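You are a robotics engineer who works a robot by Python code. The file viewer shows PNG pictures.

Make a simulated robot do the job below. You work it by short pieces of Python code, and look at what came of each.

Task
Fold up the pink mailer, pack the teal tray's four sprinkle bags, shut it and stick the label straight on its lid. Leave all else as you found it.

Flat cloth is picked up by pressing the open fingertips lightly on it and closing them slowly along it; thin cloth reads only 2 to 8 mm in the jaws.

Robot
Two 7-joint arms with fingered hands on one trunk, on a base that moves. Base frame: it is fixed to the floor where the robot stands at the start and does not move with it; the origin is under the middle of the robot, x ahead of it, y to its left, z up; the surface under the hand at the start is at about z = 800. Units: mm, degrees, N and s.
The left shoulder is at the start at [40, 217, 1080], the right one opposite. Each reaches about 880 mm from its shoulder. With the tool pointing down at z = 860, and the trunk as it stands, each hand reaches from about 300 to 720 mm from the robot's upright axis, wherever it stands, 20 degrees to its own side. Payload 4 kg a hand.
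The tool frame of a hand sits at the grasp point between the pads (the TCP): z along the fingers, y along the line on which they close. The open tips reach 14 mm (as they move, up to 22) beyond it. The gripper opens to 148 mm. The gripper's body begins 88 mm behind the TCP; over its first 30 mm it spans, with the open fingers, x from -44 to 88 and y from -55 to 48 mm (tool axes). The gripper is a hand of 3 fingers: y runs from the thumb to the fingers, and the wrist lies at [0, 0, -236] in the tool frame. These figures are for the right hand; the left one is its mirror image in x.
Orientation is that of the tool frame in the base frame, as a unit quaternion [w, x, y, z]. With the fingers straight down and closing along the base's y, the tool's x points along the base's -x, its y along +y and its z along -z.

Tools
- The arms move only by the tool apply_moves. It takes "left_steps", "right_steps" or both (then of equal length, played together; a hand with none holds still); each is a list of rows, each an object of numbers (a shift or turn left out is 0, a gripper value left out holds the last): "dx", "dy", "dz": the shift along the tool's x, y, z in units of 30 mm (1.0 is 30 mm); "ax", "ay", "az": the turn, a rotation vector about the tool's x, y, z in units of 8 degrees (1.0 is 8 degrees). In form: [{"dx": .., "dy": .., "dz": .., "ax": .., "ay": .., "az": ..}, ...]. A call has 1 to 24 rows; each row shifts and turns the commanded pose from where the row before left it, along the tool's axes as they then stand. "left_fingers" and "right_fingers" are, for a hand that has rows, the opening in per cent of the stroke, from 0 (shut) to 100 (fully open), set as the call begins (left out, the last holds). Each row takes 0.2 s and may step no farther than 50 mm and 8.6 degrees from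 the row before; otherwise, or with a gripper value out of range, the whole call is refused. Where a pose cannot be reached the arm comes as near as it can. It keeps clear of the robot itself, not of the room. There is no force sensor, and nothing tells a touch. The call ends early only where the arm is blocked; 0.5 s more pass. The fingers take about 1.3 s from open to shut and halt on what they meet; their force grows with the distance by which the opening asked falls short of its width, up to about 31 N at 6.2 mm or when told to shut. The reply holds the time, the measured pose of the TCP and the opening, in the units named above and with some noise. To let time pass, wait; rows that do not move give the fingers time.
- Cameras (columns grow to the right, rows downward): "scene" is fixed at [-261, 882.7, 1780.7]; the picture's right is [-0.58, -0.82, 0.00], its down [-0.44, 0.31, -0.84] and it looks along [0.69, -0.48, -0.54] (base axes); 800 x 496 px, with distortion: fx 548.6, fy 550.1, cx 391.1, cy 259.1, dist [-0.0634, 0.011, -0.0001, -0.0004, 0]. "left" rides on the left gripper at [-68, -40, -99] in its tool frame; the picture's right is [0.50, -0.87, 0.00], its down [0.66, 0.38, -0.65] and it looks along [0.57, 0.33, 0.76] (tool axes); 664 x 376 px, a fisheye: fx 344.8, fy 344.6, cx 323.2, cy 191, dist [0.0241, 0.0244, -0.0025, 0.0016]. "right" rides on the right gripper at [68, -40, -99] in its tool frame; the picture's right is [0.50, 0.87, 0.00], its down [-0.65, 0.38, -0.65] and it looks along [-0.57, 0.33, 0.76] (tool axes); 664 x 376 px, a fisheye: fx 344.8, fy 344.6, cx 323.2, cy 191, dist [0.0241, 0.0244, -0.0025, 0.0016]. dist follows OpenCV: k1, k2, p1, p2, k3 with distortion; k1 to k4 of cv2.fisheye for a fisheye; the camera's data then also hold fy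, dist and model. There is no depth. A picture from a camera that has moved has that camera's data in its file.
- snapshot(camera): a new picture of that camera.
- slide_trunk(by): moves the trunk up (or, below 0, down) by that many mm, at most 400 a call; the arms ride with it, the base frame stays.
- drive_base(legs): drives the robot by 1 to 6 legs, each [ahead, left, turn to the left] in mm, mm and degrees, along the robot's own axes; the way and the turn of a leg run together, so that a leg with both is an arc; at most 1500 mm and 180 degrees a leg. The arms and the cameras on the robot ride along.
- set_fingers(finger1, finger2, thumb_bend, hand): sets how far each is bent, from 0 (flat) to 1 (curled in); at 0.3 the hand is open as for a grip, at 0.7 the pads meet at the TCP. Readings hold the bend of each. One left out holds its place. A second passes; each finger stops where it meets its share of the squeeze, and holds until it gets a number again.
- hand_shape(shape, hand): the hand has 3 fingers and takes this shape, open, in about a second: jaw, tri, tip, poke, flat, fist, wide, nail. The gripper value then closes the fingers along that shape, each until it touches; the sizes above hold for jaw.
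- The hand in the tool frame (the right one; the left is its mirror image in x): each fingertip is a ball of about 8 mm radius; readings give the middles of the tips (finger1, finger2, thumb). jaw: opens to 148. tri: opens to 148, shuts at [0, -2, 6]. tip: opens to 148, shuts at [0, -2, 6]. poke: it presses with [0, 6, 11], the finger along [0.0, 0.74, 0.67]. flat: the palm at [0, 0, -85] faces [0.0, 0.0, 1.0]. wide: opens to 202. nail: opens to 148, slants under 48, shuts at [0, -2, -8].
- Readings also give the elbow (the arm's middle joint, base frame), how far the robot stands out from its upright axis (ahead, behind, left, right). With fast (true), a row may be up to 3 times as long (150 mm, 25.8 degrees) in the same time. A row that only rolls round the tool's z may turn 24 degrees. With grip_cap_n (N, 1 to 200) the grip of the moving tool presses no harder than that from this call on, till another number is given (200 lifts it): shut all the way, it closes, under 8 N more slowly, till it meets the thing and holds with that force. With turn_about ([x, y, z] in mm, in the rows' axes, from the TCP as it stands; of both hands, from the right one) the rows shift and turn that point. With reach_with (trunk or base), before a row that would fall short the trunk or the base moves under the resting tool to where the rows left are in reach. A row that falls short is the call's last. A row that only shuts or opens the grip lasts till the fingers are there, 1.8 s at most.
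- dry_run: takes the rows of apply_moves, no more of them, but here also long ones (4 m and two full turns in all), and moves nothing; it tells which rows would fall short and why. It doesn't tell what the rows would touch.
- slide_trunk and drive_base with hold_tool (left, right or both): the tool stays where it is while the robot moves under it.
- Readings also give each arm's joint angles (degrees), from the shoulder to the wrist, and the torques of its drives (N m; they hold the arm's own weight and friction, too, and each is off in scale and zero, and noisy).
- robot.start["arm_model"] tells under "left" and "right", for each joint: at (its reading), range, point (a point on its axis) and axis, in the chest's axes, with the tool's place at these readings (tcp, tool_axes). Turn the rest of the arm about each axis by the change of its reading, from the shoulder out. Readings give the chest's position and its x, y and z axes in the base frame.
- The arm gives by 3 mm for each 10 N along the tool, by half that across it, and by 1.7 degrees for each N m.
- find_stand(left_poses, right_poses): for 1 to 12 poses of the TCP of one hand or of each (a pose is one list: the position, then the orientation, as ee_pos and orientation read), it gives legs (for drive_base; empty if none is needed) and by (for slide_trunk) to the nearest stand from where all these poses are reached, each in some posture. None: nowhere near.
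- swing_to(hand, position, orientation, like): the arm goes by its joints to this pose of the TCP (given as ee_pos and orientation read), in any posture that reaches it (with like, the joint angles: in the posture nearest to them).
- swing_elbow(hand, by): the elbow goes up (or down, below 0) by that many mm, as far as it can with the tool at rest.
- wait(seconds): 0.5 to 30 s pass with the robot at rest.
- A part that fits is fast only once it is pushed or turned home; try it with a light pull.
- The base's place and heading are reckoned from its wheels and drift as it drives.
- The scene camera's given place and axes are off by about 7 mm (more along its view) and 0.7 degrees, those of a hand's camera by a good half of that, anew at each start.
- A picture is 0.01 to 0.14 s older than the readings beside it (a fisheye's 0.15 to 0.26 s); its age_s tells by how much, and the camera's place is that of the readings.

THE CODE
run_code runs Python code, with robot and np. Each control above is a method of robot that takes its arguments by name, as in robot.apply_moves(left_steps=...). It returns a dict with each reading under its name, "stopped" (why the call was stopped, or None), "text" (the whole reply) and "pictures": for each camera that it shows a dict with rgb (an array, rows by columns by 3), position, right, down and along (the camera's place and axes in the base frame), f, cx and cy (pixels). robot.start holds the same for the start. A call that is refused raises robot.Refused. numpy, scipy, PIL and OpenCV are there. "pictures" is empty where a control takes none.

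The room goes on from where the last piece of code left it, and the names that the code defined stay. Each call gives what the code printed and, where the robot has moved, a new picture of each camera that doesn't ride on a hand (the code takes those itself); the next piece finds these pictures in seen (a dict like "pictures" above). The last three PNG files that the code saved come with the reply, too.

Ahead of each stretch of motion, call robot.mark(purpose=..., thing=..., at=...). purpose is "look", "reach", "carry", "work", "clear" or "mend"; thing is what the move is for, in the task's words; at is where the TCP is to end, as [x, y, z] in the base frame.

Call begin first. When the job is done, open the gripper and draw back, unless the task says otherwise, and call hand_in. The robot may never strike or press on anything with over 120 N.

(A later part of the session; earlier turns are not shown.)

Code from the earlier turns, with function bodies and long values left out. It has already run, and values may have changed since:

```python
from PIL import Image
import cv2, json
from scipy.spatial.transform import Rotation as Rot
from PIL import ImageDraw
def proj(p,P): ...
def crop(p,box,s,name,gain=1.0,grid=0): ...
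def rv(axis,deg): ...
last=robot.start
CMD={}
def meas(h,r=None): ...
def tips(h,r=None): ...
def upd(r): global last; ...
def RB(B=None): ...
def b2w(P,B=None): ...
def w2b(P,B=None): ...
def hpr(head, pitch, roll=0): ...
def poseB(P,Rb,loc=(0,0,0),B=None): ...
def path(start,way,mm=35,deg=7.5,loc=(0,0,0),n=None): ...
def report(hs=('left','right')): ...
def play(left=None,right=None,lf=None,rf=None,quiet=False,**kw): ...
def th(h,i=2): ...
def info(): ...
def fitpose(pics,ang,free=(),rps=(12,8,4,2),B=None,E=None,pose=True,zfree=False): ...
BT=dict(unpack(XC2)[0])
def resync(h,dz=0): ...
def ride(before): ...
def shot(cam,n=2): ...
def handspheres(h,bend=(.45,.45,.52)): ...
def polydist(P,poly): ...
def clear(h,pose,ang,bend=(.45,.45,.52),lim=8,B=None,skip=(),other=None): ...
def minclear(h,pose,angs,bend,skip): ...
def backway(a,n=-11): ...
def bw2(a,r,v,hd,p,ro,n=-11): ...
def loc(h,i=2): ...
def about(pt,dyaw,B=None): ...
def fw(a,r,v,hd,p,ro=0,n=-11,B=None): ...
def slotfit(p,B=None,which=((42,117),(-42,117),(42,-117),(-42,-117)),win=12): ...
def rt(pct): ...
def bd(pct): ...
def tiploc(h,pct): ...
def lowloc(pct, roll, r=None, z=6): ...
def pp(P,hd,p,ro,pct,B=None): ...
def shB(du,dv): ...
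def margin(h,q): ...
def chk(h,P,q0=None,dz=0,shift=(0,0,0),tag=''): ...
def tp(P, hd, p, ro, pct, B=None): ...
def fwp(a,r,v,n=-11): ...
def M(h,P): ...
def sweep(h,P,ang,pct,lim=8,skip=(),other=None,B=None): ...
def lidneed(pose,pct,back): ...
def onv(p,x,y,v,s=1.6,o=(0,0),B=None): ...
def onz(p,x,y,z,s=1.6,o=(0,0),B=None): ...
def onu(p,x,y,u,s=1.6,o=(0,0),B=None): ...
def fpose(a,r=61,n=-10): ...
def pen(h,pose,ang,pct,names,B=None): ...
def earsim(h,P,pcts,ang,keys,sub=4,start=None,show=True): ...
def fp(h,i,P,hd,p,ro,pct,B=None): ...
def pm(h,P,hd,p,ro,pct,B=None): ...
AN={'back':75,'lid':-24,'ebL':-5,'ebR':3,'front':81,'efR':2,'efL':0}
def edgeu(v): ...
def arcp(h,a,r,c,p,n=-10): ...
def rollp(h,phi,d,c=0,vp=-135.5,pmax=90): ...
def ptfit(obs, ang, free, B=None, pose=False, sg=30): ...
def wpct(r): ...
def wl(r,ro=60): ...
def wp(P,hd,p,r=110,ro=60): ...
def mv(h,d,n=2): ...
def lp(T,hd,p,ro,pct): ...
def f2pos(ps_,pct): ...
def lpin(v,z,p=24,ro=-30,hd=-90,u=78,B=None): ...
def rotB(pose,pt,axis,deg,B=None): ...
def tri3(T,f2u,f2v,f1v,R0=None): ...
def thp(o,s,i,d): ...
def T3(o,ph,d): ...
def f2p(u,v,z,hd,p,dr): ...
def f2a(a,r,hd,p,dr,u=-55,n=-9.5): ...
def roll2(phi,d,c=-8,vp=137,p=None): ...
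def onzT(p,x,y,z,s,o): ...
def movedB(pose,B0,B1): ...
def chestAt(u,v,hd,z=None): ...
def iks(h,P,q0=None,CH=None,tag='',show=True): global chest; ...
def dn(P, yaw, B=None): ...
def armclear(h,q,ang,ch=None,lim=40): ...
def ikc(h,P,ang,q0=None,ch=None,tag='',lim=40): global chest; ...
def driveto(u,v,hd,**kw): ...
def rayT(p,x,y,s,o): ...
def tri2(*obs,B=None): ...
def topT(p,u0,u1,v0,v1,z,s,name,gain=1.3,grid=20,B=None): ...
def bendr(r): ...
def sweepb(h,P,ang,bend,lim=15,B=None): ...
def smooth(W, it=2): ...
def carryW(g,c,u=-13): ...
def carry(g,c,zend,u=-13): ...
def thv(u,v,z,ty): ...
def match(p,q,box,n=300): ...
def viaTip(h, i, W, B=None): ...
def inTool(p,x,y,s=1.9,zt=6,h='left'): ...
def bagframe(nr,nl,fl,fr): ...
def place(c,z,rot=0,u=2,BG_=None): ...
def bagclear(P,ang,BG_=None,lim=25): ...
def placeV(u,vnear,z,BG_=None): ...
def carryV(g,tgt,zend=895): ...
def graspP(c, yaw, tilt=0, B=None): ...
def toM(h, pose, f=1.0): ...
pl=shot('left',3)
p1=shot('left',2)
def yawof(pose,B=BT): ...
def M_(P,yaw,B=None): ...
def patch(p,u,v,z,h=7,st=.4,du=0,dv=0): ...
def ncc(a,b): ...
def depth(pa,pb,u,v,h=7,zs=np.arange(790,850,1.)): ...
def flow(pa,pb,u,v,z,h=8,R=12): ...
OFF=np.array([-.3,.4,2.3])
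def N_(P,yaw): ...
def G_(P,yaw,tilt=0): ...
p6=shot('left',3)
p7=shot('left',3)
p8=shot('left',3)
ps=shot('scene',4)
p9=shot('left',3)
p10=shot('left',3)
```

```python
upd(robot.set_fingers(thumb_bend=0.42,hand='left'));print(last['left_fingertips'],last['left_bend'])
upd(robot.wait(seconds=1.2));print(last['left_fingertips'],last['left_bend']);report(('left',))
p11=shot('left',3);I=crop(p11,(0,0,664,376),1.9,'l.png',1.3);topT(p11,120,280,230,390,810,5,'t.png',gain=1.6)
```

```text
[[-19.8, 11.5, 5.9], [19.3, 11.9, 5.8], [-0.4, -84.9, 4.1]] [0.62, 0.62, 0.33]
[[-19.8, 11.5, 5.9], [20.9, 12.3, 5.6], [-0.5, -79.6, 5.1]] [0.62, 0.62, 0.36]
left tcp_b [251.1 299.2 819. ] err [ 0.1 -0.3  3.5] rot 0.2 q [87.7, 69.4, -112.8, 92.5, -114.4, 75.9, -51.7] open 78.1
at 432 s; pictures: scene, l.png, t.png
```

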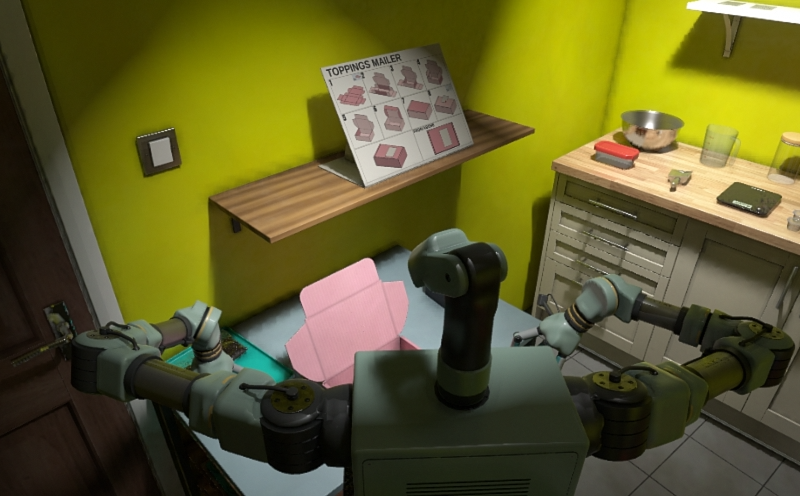

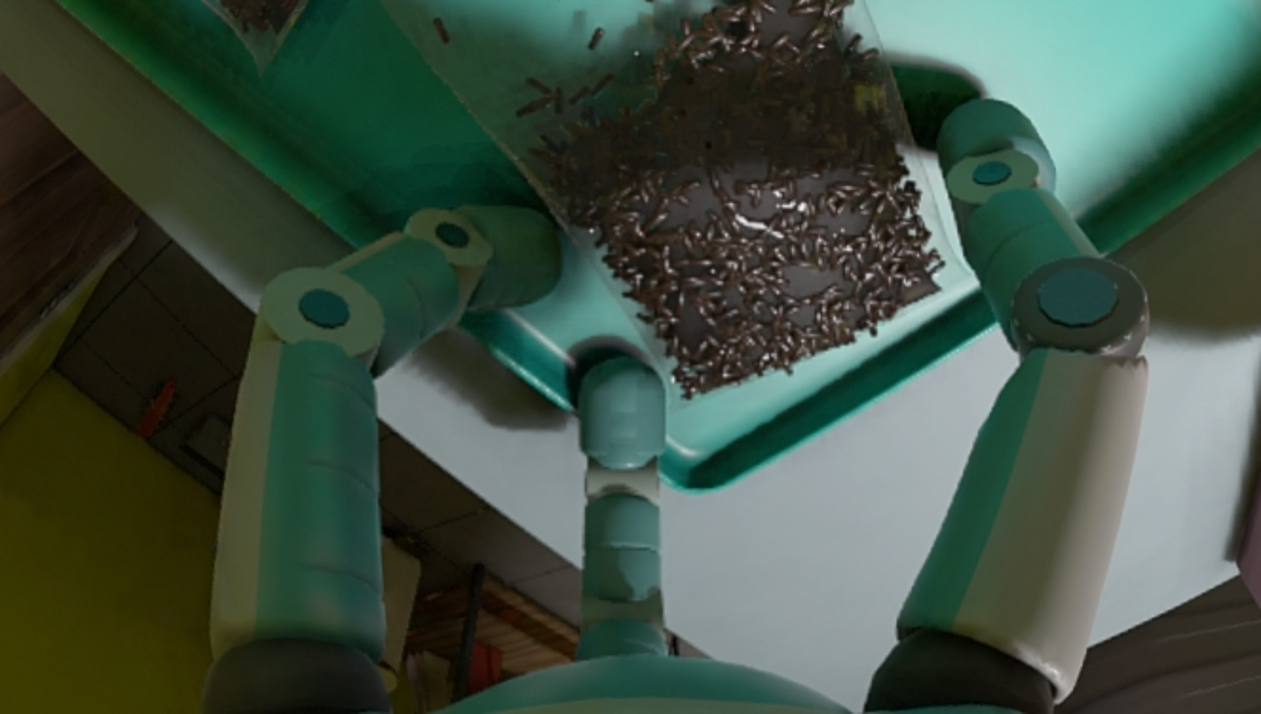

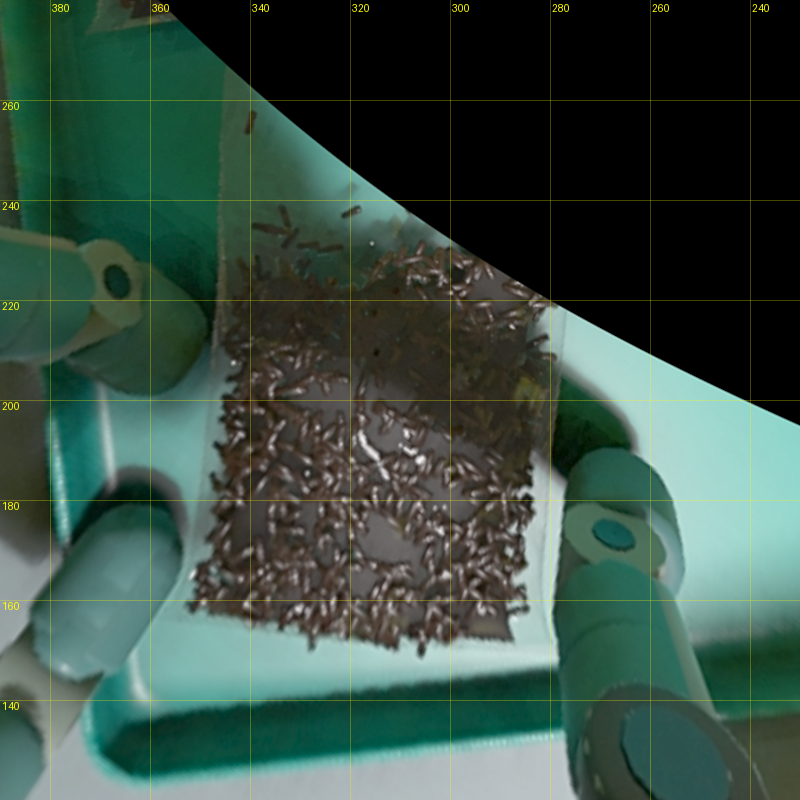

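```python
g=CMD['left'];robot.mark(purpose='carry',thing='second sprinkle bag',at=list(g[0]+RB()@np.array([-18,0,30.])))
play(left=[(g[0]+RB()@np.array(d,float),g[1]) for d in ([0,0,2],[-2,0,5],[-5,0,8],[-9,0,12],[-13,0,17],[-16,0,23],[-18,0,30])])
print(last['left_fingertips'],last['left_bend'])
p12=shot('left',3);I=crop(p12,(0,0,664,376),1.9,'l.png',1.3)
```

```text
left tcp_b [232.4 301.5 849.1] err [-0.5  2.   3.6] rot 0.1 q [91.7, 72.3, -112.5, 99.2, -117.3, 81.2, -50.1] open 70.9
[[-18.8, 11.5, 6.5], [21.0, 7.3, 5.8], [0.1, -71.9, 6.8]] [0.62, 0.63, 0.36]
at 433 s; pictures: scene, l.png
```

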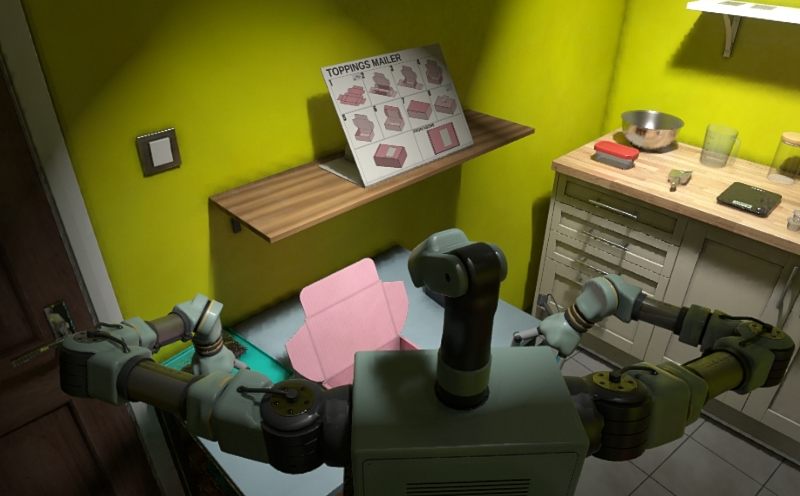

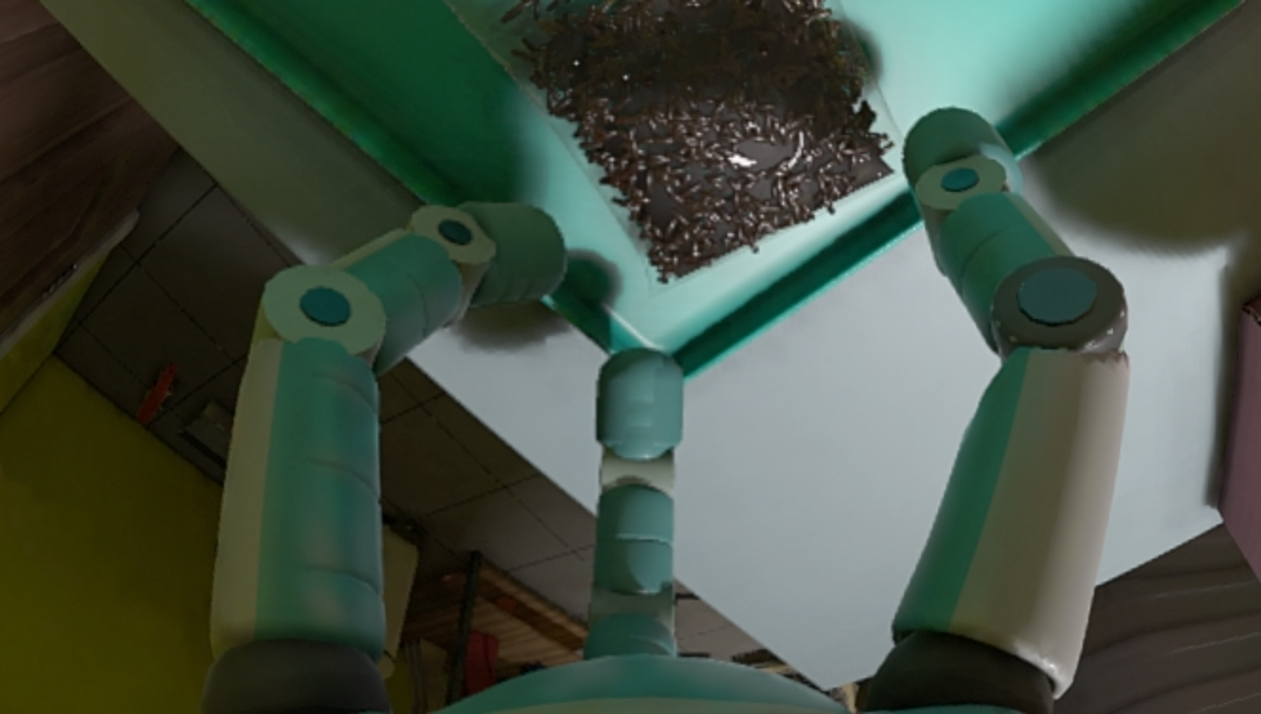

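```python
topT(p12,120,280,230,390,810,5,'t.png',gain=1.6)
ps=shot('scene',4);crop(ps,(130,310,300,450),7,'s.png',1.3)
print(w2b(p12['position'],BT))
```

```text
[236.1 304.4 953.6]
at 433 s; pictures: t.png, s.png
```

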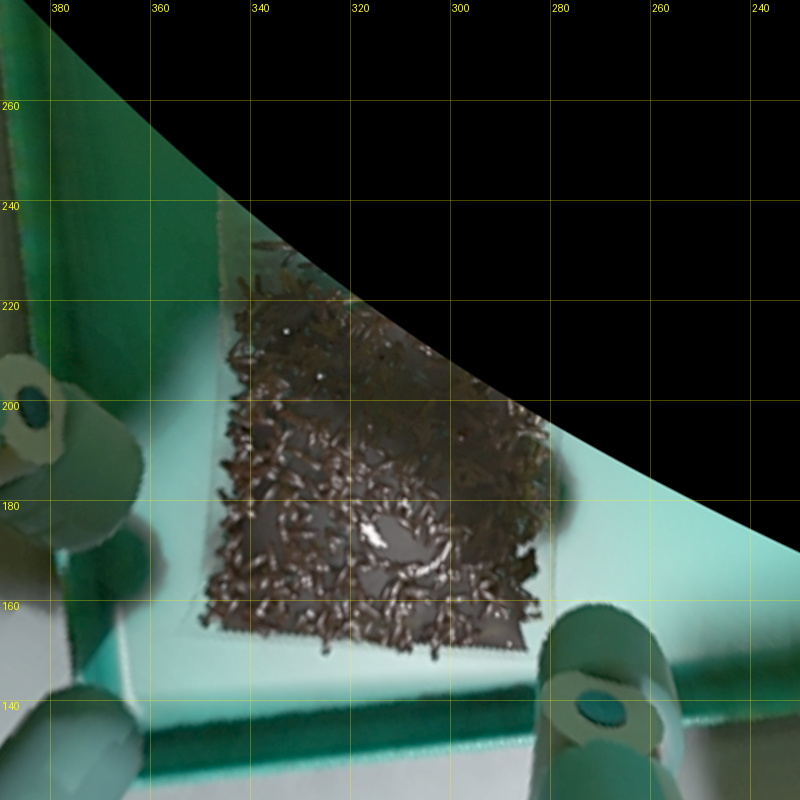

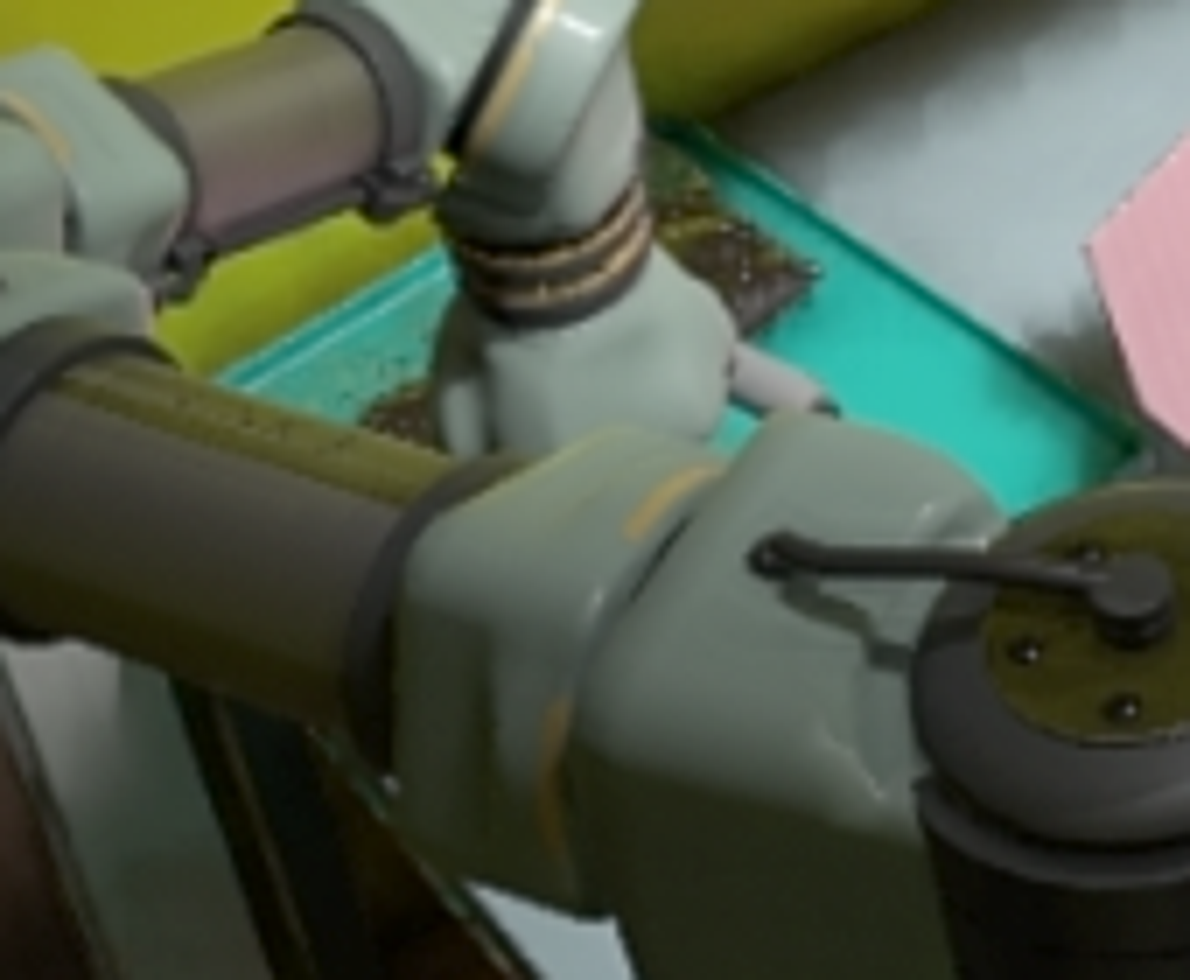

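```python
def big(p,box,s=4,gain=1.9): return crop(p,box,s,None,gain,20)
ims=[big(p,(330,110,540,230),3) for p in (p6,p7,p10,p11,pl,p1)]
I=Image.new('RGB',(ims[0].width*2,ims[0].height*3))
for i,m in enumerate(ims):I.paste(m,((i%2)*m.width,(i//2)*m.height))
I.save('t.png')
```

```text
at 433 s; pictures: t.png
```

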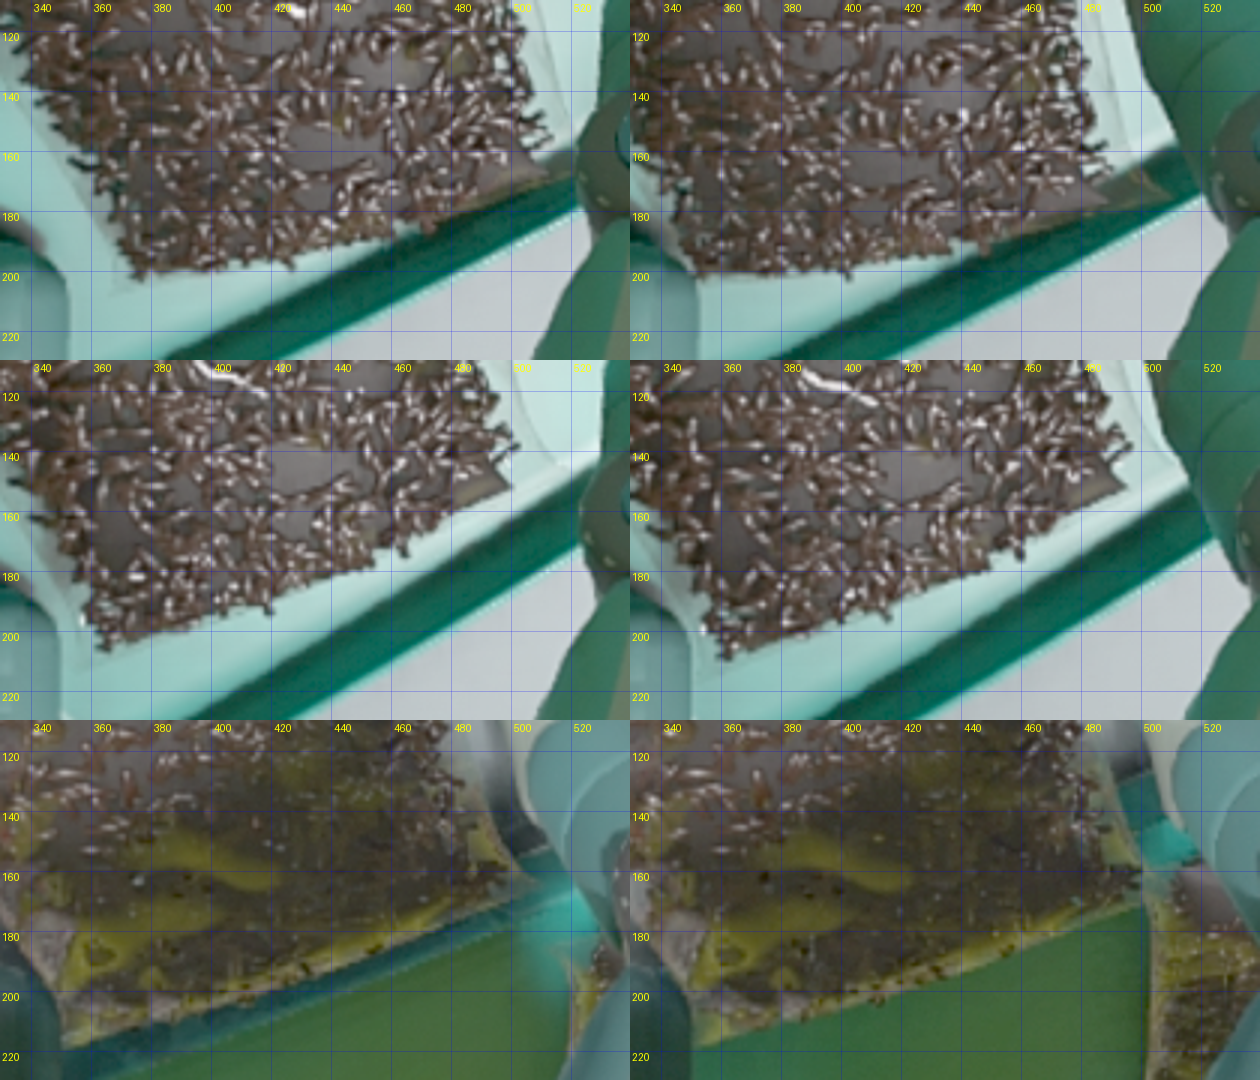

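```python
from scipy.optimize import least_squares
FE=dict(p10=[(419,193),(465,174),(499,152),(365,207),(457/1.9,13/1.9),(553/1.9,90/1.9),(501,139)],
p7=[(402,202),(448,194),(489,178),(353,203),(463/1.9,33/1.9),(553/1.9,107/1.9),(489,166)],
p6=[(427,199),(473,187),(513,170),(376,202),(488/1.9,35/1.9),(585/1.9,110/1.9),(513,156)],
p11=[(415,195),(460,175),(495,152),(362,209),(440/1.9,30/1.9),(535/1.9,105/1.9),(496,139)])
def bp(p,xy,z):
    c,d=rayT(p,xy[0],xy[1],1,(.5,.5));return c+d*(z-c[2])/d[2]
for z0 in (809,813):
  X=np.array([bp(p10,xy,z) for xy,z in zip(FE['p10'],[z0+1,z0+1,z0,z0,806,807,z0])]);c0=X[:4].mean(0)
  cl=bp(p10,(353,214),z0);cr=bp(p10,(516,145),z0);print('z0',z0,'corner dist',np.linalg.norm(cl-cr).round(1))
  for nm in ('p6','p7','p11'):
    p=globals()[nm]
    def T(x,Y):return (Y-c0)@Rot.from_rotvec(RB(BT)@x[:3]).as_matrix().T+c0+x[3:]
    s=least_squares(lambda x:(proj(p,T(x,X))-np.array(FE[nm])).ravel(),np.zeros(6),x_scale=[.01]*3+[1]*3)
    print(nm,'rot(u,v,z)',np.degrees(s.x[:3]).round(1),'res',np.abs(s.fun).max().round(1),'corners z',T(s.x,np.array([cl,cr]))[:,2].round(1),'lipE z',T(s.x,X)[4,2].round(1))
```

```text
z0 809 corner dist 80.4
p6 rot(u,v,z) [-12.4  -2.1   6.3] res 2.1 corners z [799.7 816.8] lipE z 803.6
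p7 rot(u,v,z) [-14.1  -0.1   2.9] res 2.4 corners z [798.6 818.1] lipE z 800.1
p11 rot(u,v,z) [-0.6  0.3  1.7] res 0.8 corners z [808.2 809.1] lipE z 804.9
z0 813 corner dist 77.6
p6 rot(u,v,z) [-13.   -2.3   6.9] res 2.2 corners z [803.6 820.9] lipE z 803.4
p7 rot(u,v,z) [-14.9  -0.    3.8] res 2.4 corners z [802.7 822.7] lipE z 799.9
p11 rot(u,v,z) [-0.7  0.4  1.9] res 0.9 corners z [812.3 813.3] lipE z 804.8
at 433 s; pictures: none, as the robot has not moved
```

```python
def toolview(p,zt=6,s=6,x0=-60,x1=50,y0=-100,y1=30,gain=1.9):
    # the picture laid on the tool plane z=zt, using only the camera's mount
    pp_=dict(p);pp_.update(CAMT)
    X,Y=np.meshgrid(np.arange(x0,x1,1/s),np.arange(y1,y0,-1/s),indexing='ij')
    uv=proj(pp_,np.c_[X.ravel(),Y.ravel(),np.full(X.size,zt)]).astype(np.float32)
    im=cv2.remap(p['rgb'],uv[:,0].reshape(X.shape),uv[:,1].reshape(X.shape),cv2.INTER_CUBIC)
    I=Image.fromarray(np.clip(255*(im/255.)**(1/gain),0,255).astype(np.uint8));D=ImageDraw.Draw(I,'RGBA')
    for x in range(x0,x1,10):D.line([(0,(x-x0)*s),(I.width,(x-x0)*s)],fill=(255,255,0,60));D.text((2,(x-x0)*s),str(x),fill=(255,255,0))
    for y in range(y1,y0,-10):D.line([((y1-y)*s,0),((y1-y)*s,I.height)],fill=(255,255,0,60));D.text(((y1-y)*s+2,2),str(y),fill=(255,255,0))
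    return I,D,(lambda x,y:((y1-y)*s,(x-x0)*s))
t_,R_=meas('left');CAMT={k:R_.T@np.array(p12[k]) for k in ('right','down','along')};CAMT['position']=R_.T@(p12['position']-t_);print(CAMT)
out=[]
for p,tp in ((p1,[[-25.1,13.4],[22.4,11.3],[-.3,-77]]),(p11,[[-19.8,11.5],[20.9,12.3],[-.5,-79.6]])):
    I,D,f=toolview(p,7,5)
    for x,y in tp:
        a,b=f(x,y);D.ellipse([a-40,b-40,a+40,b+40],outline=(255,0,0))
    out.append(I)
I=Image.new('RGB',(out[0].width*2,out[0].height));I.paste(out[0],(0,0));I.paste(out[1],(out[0].width,0));I.save('t.png')
```

```text
{'right': array([ 0.5, -0.9,  0. ]), 'down': array([ 0.7,  0.4, -0.7]), 'along': array([0.6, 0.3, 0.8]), 'position': array([ -72.3,  -38.5, -103.2])}
at 433 s; pictures: t.png
```

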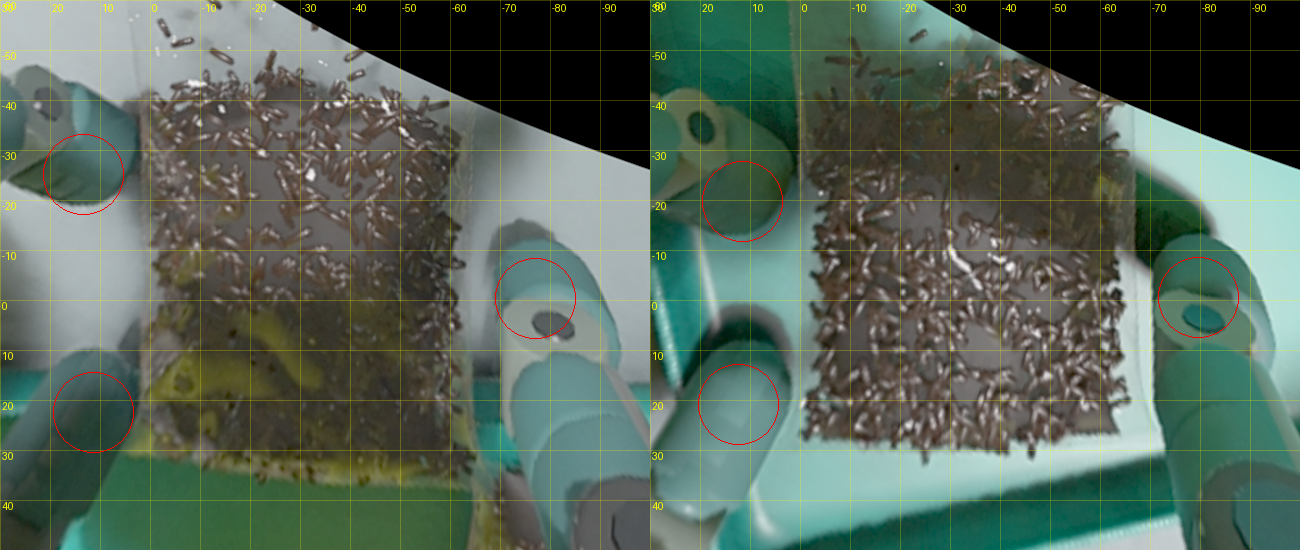

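```python
robot.mark(purpose='mend',thing='second sprinkle bag',at=list(b2w([187,349,820],BT)))
upd(robot.set_fingers(finger1=0.62,finger2=0.62,thumb_bend=0.25,hand='left'))
play(left=path(CMD['left'],[G_([184,350.5,833],-94,-.5),G_([187,349.5,825],-93.5,-.5)],mm=9)+[G_([187,348.5,821.5],-93.5,-.5),G_([187,348,819.8],-93.5,-.5)]);print(last['left_fingertips'],last['left_joint torques']);print(w2b(tips('left'),BT).round(1))
def tv(p,name='t.png',s=7):
    I,D,f=toolview(p,7,s)
    for x,y,z in last['left_fingertips']:
        a,b=f(x,y);D.ellipse([a-8*s,b-8*s,a+8*s,b+8*s],outline=(255,0,0))
    I.save(name)
p13=shot('left',3);I=crop(p13,(0,0,664,376),1.9,'l.png',1.3);tv(p13)
```

```text
left tcp_b [248.9 300.3 819.9] err [-0.4  1.7  2.4] rot 0.2 q [87.1, 69.6, -111.8, 92.6, -114.3, 76.7, -49.3] open 89.8
[[-18.8, 11.5, 6.5], [18.9, 12.7, 6.3], [0.2, -91.6, 2.2]] [11.61, 0.61, 6.21, -0.18, -0.07, -0.14, 0.02]
[[206.4 359.6 813.5]
 [168.8 363.1 813.4]
 [181.2 257.8 817.9]]
at 436 s; pictures: scene, l.png, t.png
```

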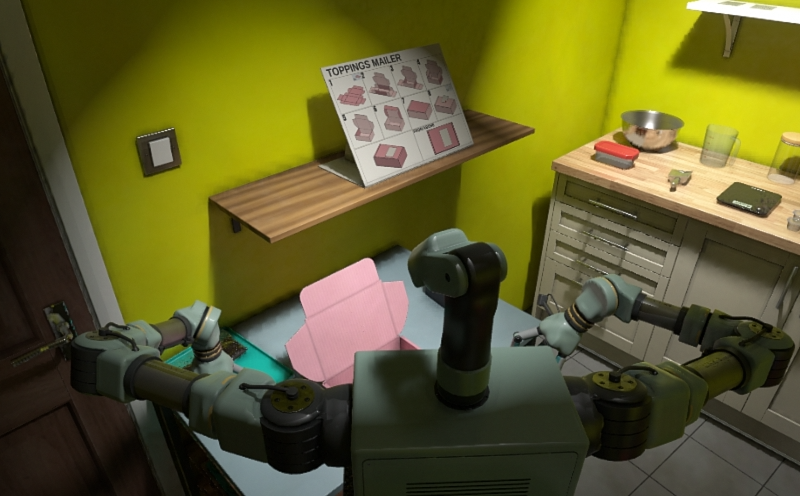

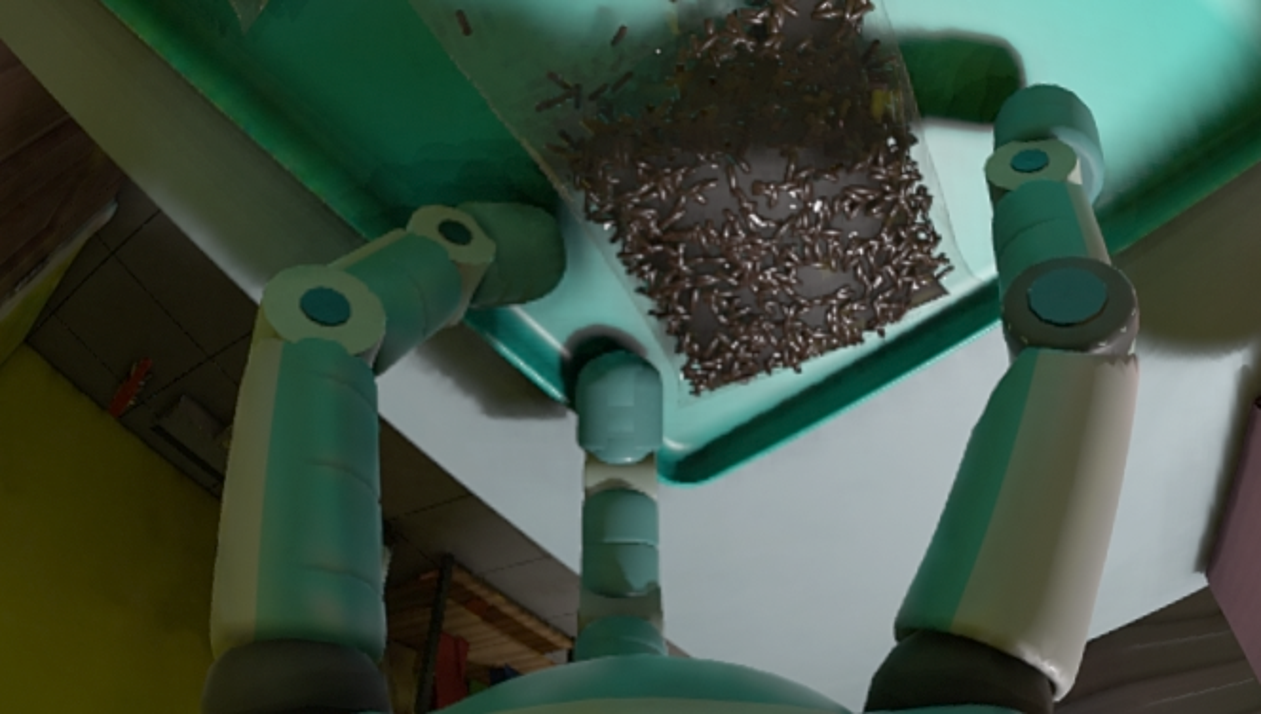

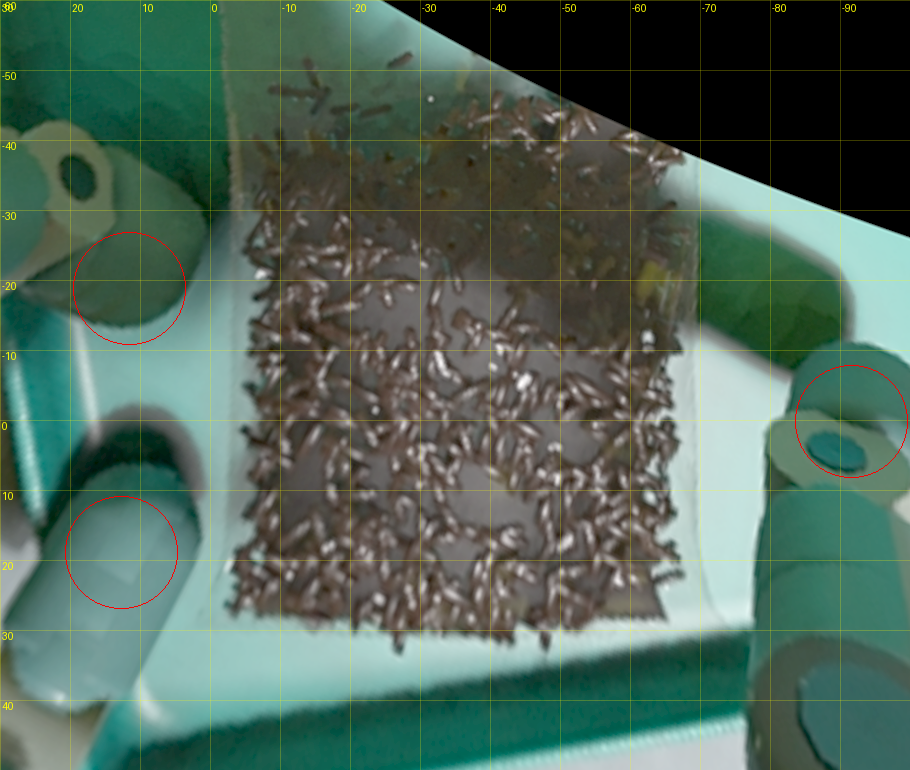

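```python
play(left=[G_([186.8,345,820.2],-93.5,-.5)],quiet=True)
upd(robot.set_fingers(thumb_bend=0.43,hand='left'));print(last['left_fingertips'],last['left_bend'])
upd(robot.wait(seconds=1.2));print(last['left_fingertips'],last['left_bend']);report(('left',))
p14=shot('left',3);I=crop(p14,(0,0,664,376),1.9,'l.png',1.3);tv(p14)
```

```text
[[-19.5, 12.7, 6.1], [19.5, 13.2, 6.6], [-0.3, -77.7, 6.2]] [0.62, 0.61, 0.36]
[[-19.0, 11.8, 6.0], [19.4, 11.0, 6.0], [-0.7, -70.5, 6.7]] [0.62, 0.62, 0.45]
left tcp_b [248.2 296.6 820.3] err [-1.   0.9  2.4] rot 0.5 q [87.0, 69.3, -111.6, 92.5, -114.3, 76.6, -49.1] open 70.7
at 440 s; pictures: scene, l.png, t.png
```

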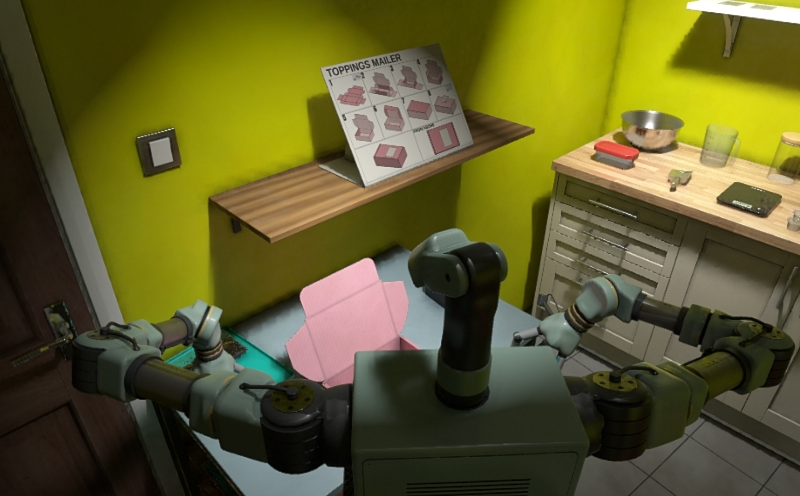

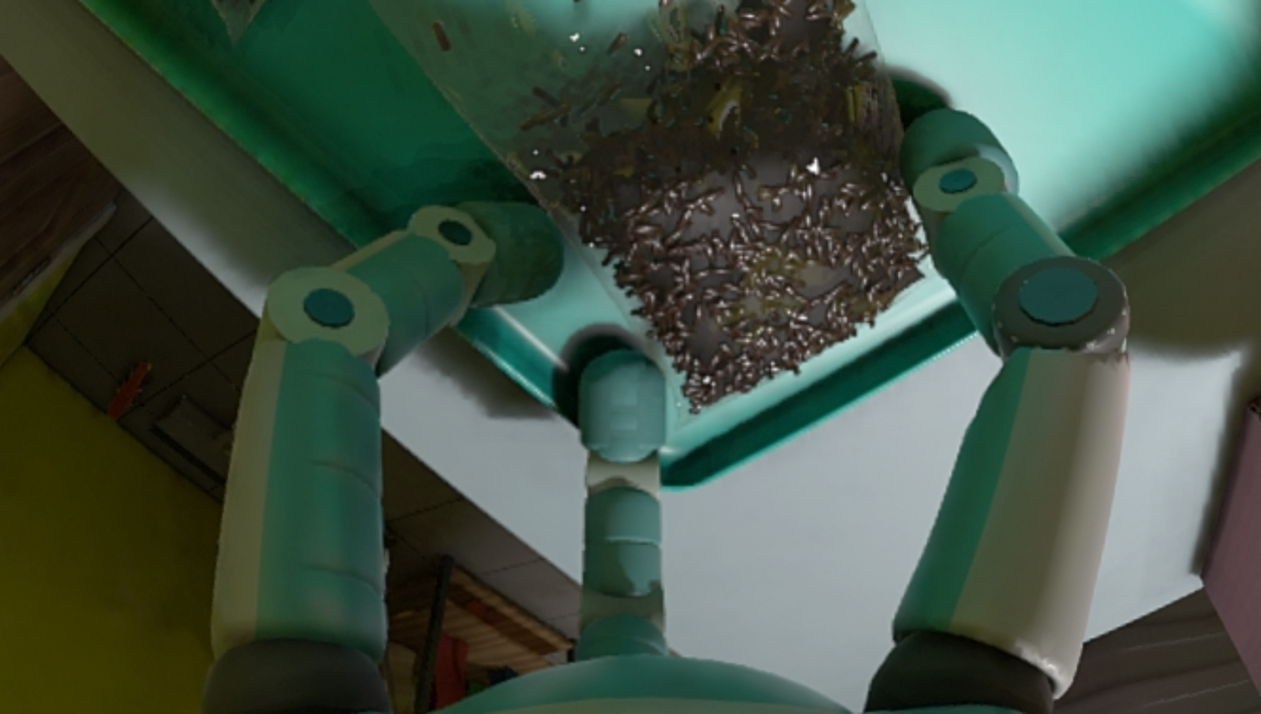

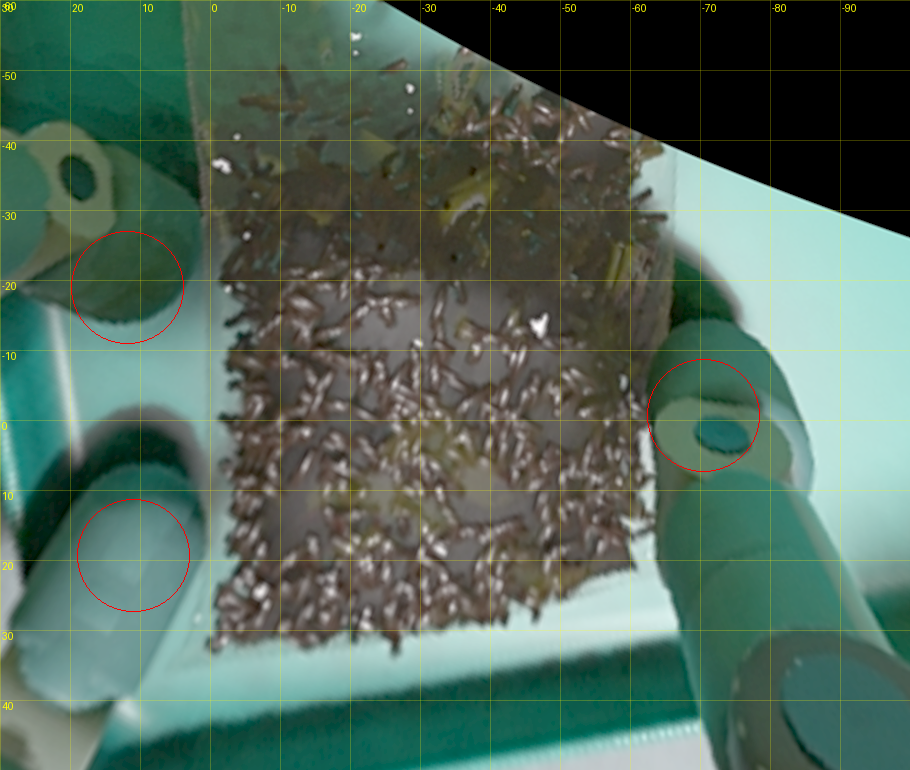

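```python
robot.mark(purpose='mend',thing='second sprinkle bag',at=list(b2w([224,312,845],BT)))
upd(robot.set_fingers(thumb_bend=0.28,hand='left'))
W=[CMD['left'],G_([187,348,835],-93.5),G_([195,342,852],-80),G_([222,314,855],-8),G_([224,312,848],-3.5)]
P=path(W[0],smooth(W)[1:],mm=14,deg=7.5);print(len(P));ikc('left',P,AN)
print({k:v for k,v in sweepb('left',P,AN,(.42,.42,.3),lim=30).items() if 'table' not in k})
play(left=P[:4],quiet=True);play(left=P[4:],lf=70)
p15=shot('left',3);I=crop(p15,(0,0,664,376),1.9,'l.png',1.3);topT(p15,120,300,240,400,811,4.5,'t.png',gain=1.6);print(last['left_fingertips'],last['left_bend'])
```

```text
13
 left 13 worst 0.0 marg 44 q4 79..91 [  80.   63.  -97.   79. -117.   88.   30.] elb [ 124.  476. 1158.] {}
{}
left tcp_b [285.7 263.3 847.9] err [-0.7  0.6  2.2] rot 0.3 q [84.5, 63.0, -102.6, 81.1, -114.8, 86.0, 31.5] open 101.0
[[-52.2, 30.2, 5.2], [51.9, 30.7, 5.6], [-0.2, -60.3, 6.3]] [0.42, 0.42, 0.43]
at 445 s; pictures: scene, l.png, t.png
```

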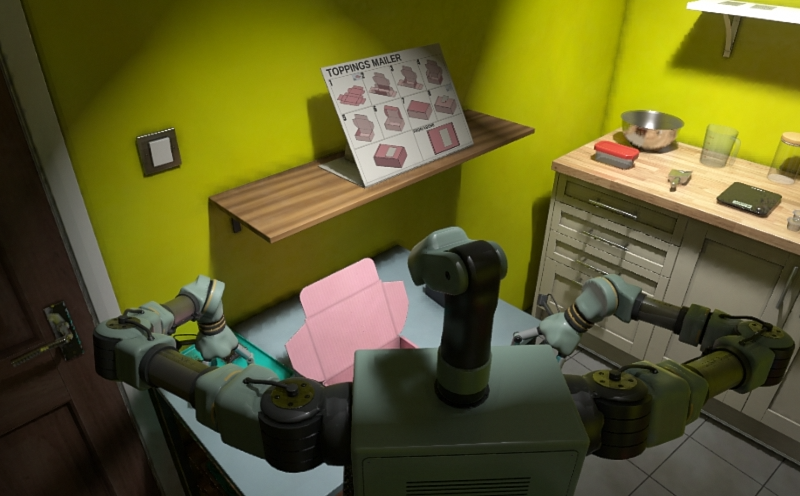

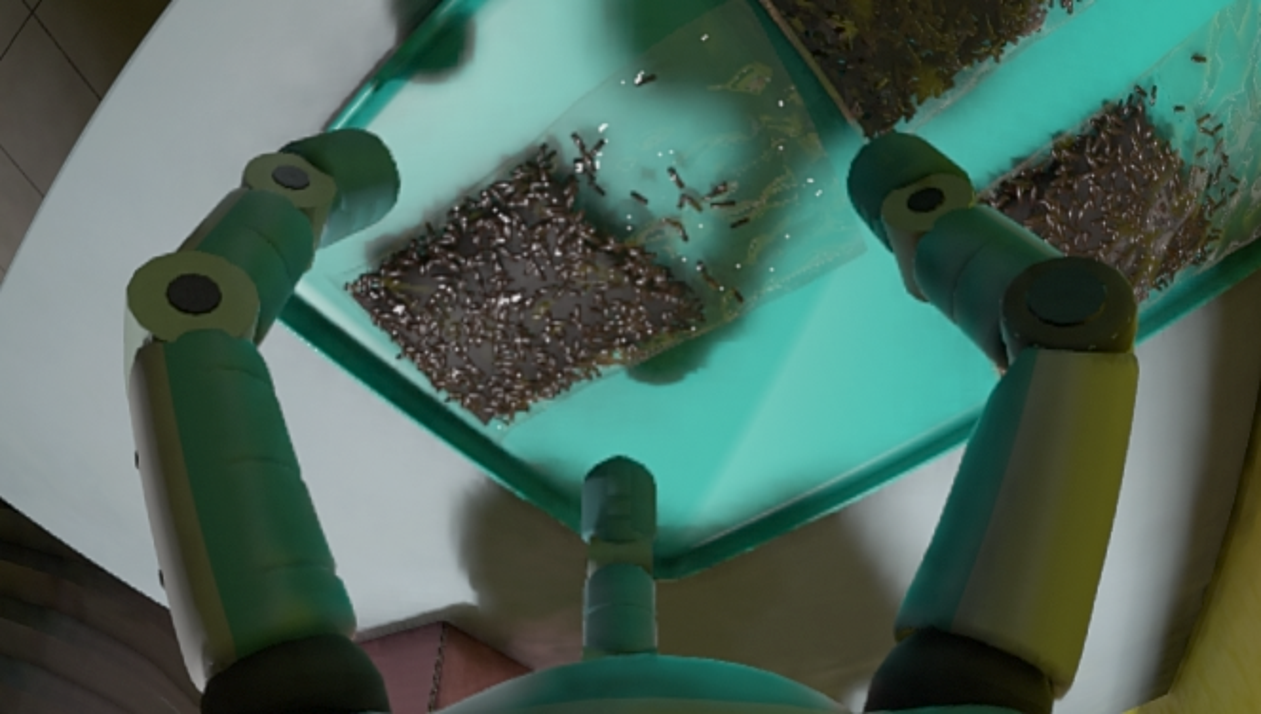

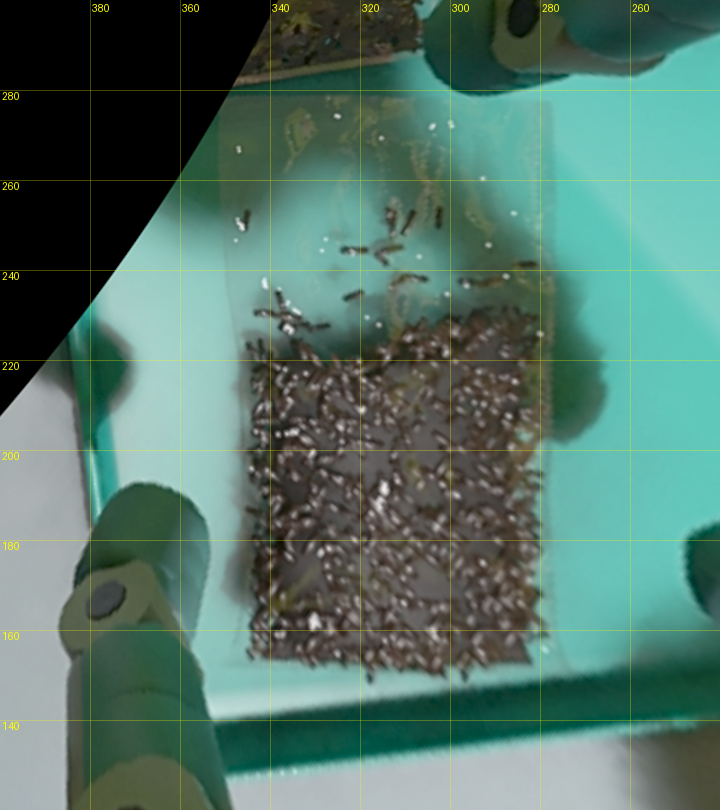

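```python
def Q_(P,yaw,a=3,b=0,off=None):
    # P: middle between the two fingertips when they pinch the bag
    return poseB(np.array(P,float)-(OFF if off is None else off),hpr(yaw,90,180)@rv([1,0,0],a)@rv([0,1,0],b),(0,26,5.7),BT)
upd(robot.set_fingers(finger1=0.435,finger2=0.435,thumb_bend=0.54,hand='left'))
play(left=path(CMD['left'],[Q_([197,312.3,822],-1),Q_([197,312.3,816],-.5)],mm=9)+[Q_([197,312.3,813.2],-.5)]);print(last['left_fingertips'],last['left_joint torques']);print(w2b(tips('left'),BT).round(1))
def tv2(p,name='t.png',s=6):
    I,D,f=toolview(p,7,s,-70,70,-80,90)
    for x,y,z in last['left_fingertips']:
        a,b=f(x,y);D.ellipse([a-8*s,b-8*s,a+8*s,b+8*s],outline=(255,0,0))
    I.save(name)
p16=shot('left',3);I=crop(p16,(0,0,664,376),1.9,'l.png',1.3);tv2(p16)
```

```text
left tcp_b [284.3 264.5 821.2] err [-0.8  1.7  3.2] rot 0.1 q [80.5, 63.4, -101.9, 83.5, -117.9, 80.2, 40.6] open 69.3
[[-51.1, 29.6, 6.3], [51.6, 30.0, 6.1], [0.2, -37.7, 5.6]] [12.54, 1.3, 6.19, -0.39, -0.07, -0.2, 0.01]
[[193.3 364.7 813.4]
 [192.1 262.  813.5]
 [260.1 312.9 817.6]]
at 447 s; pictures: scene, l.png, t.png
```

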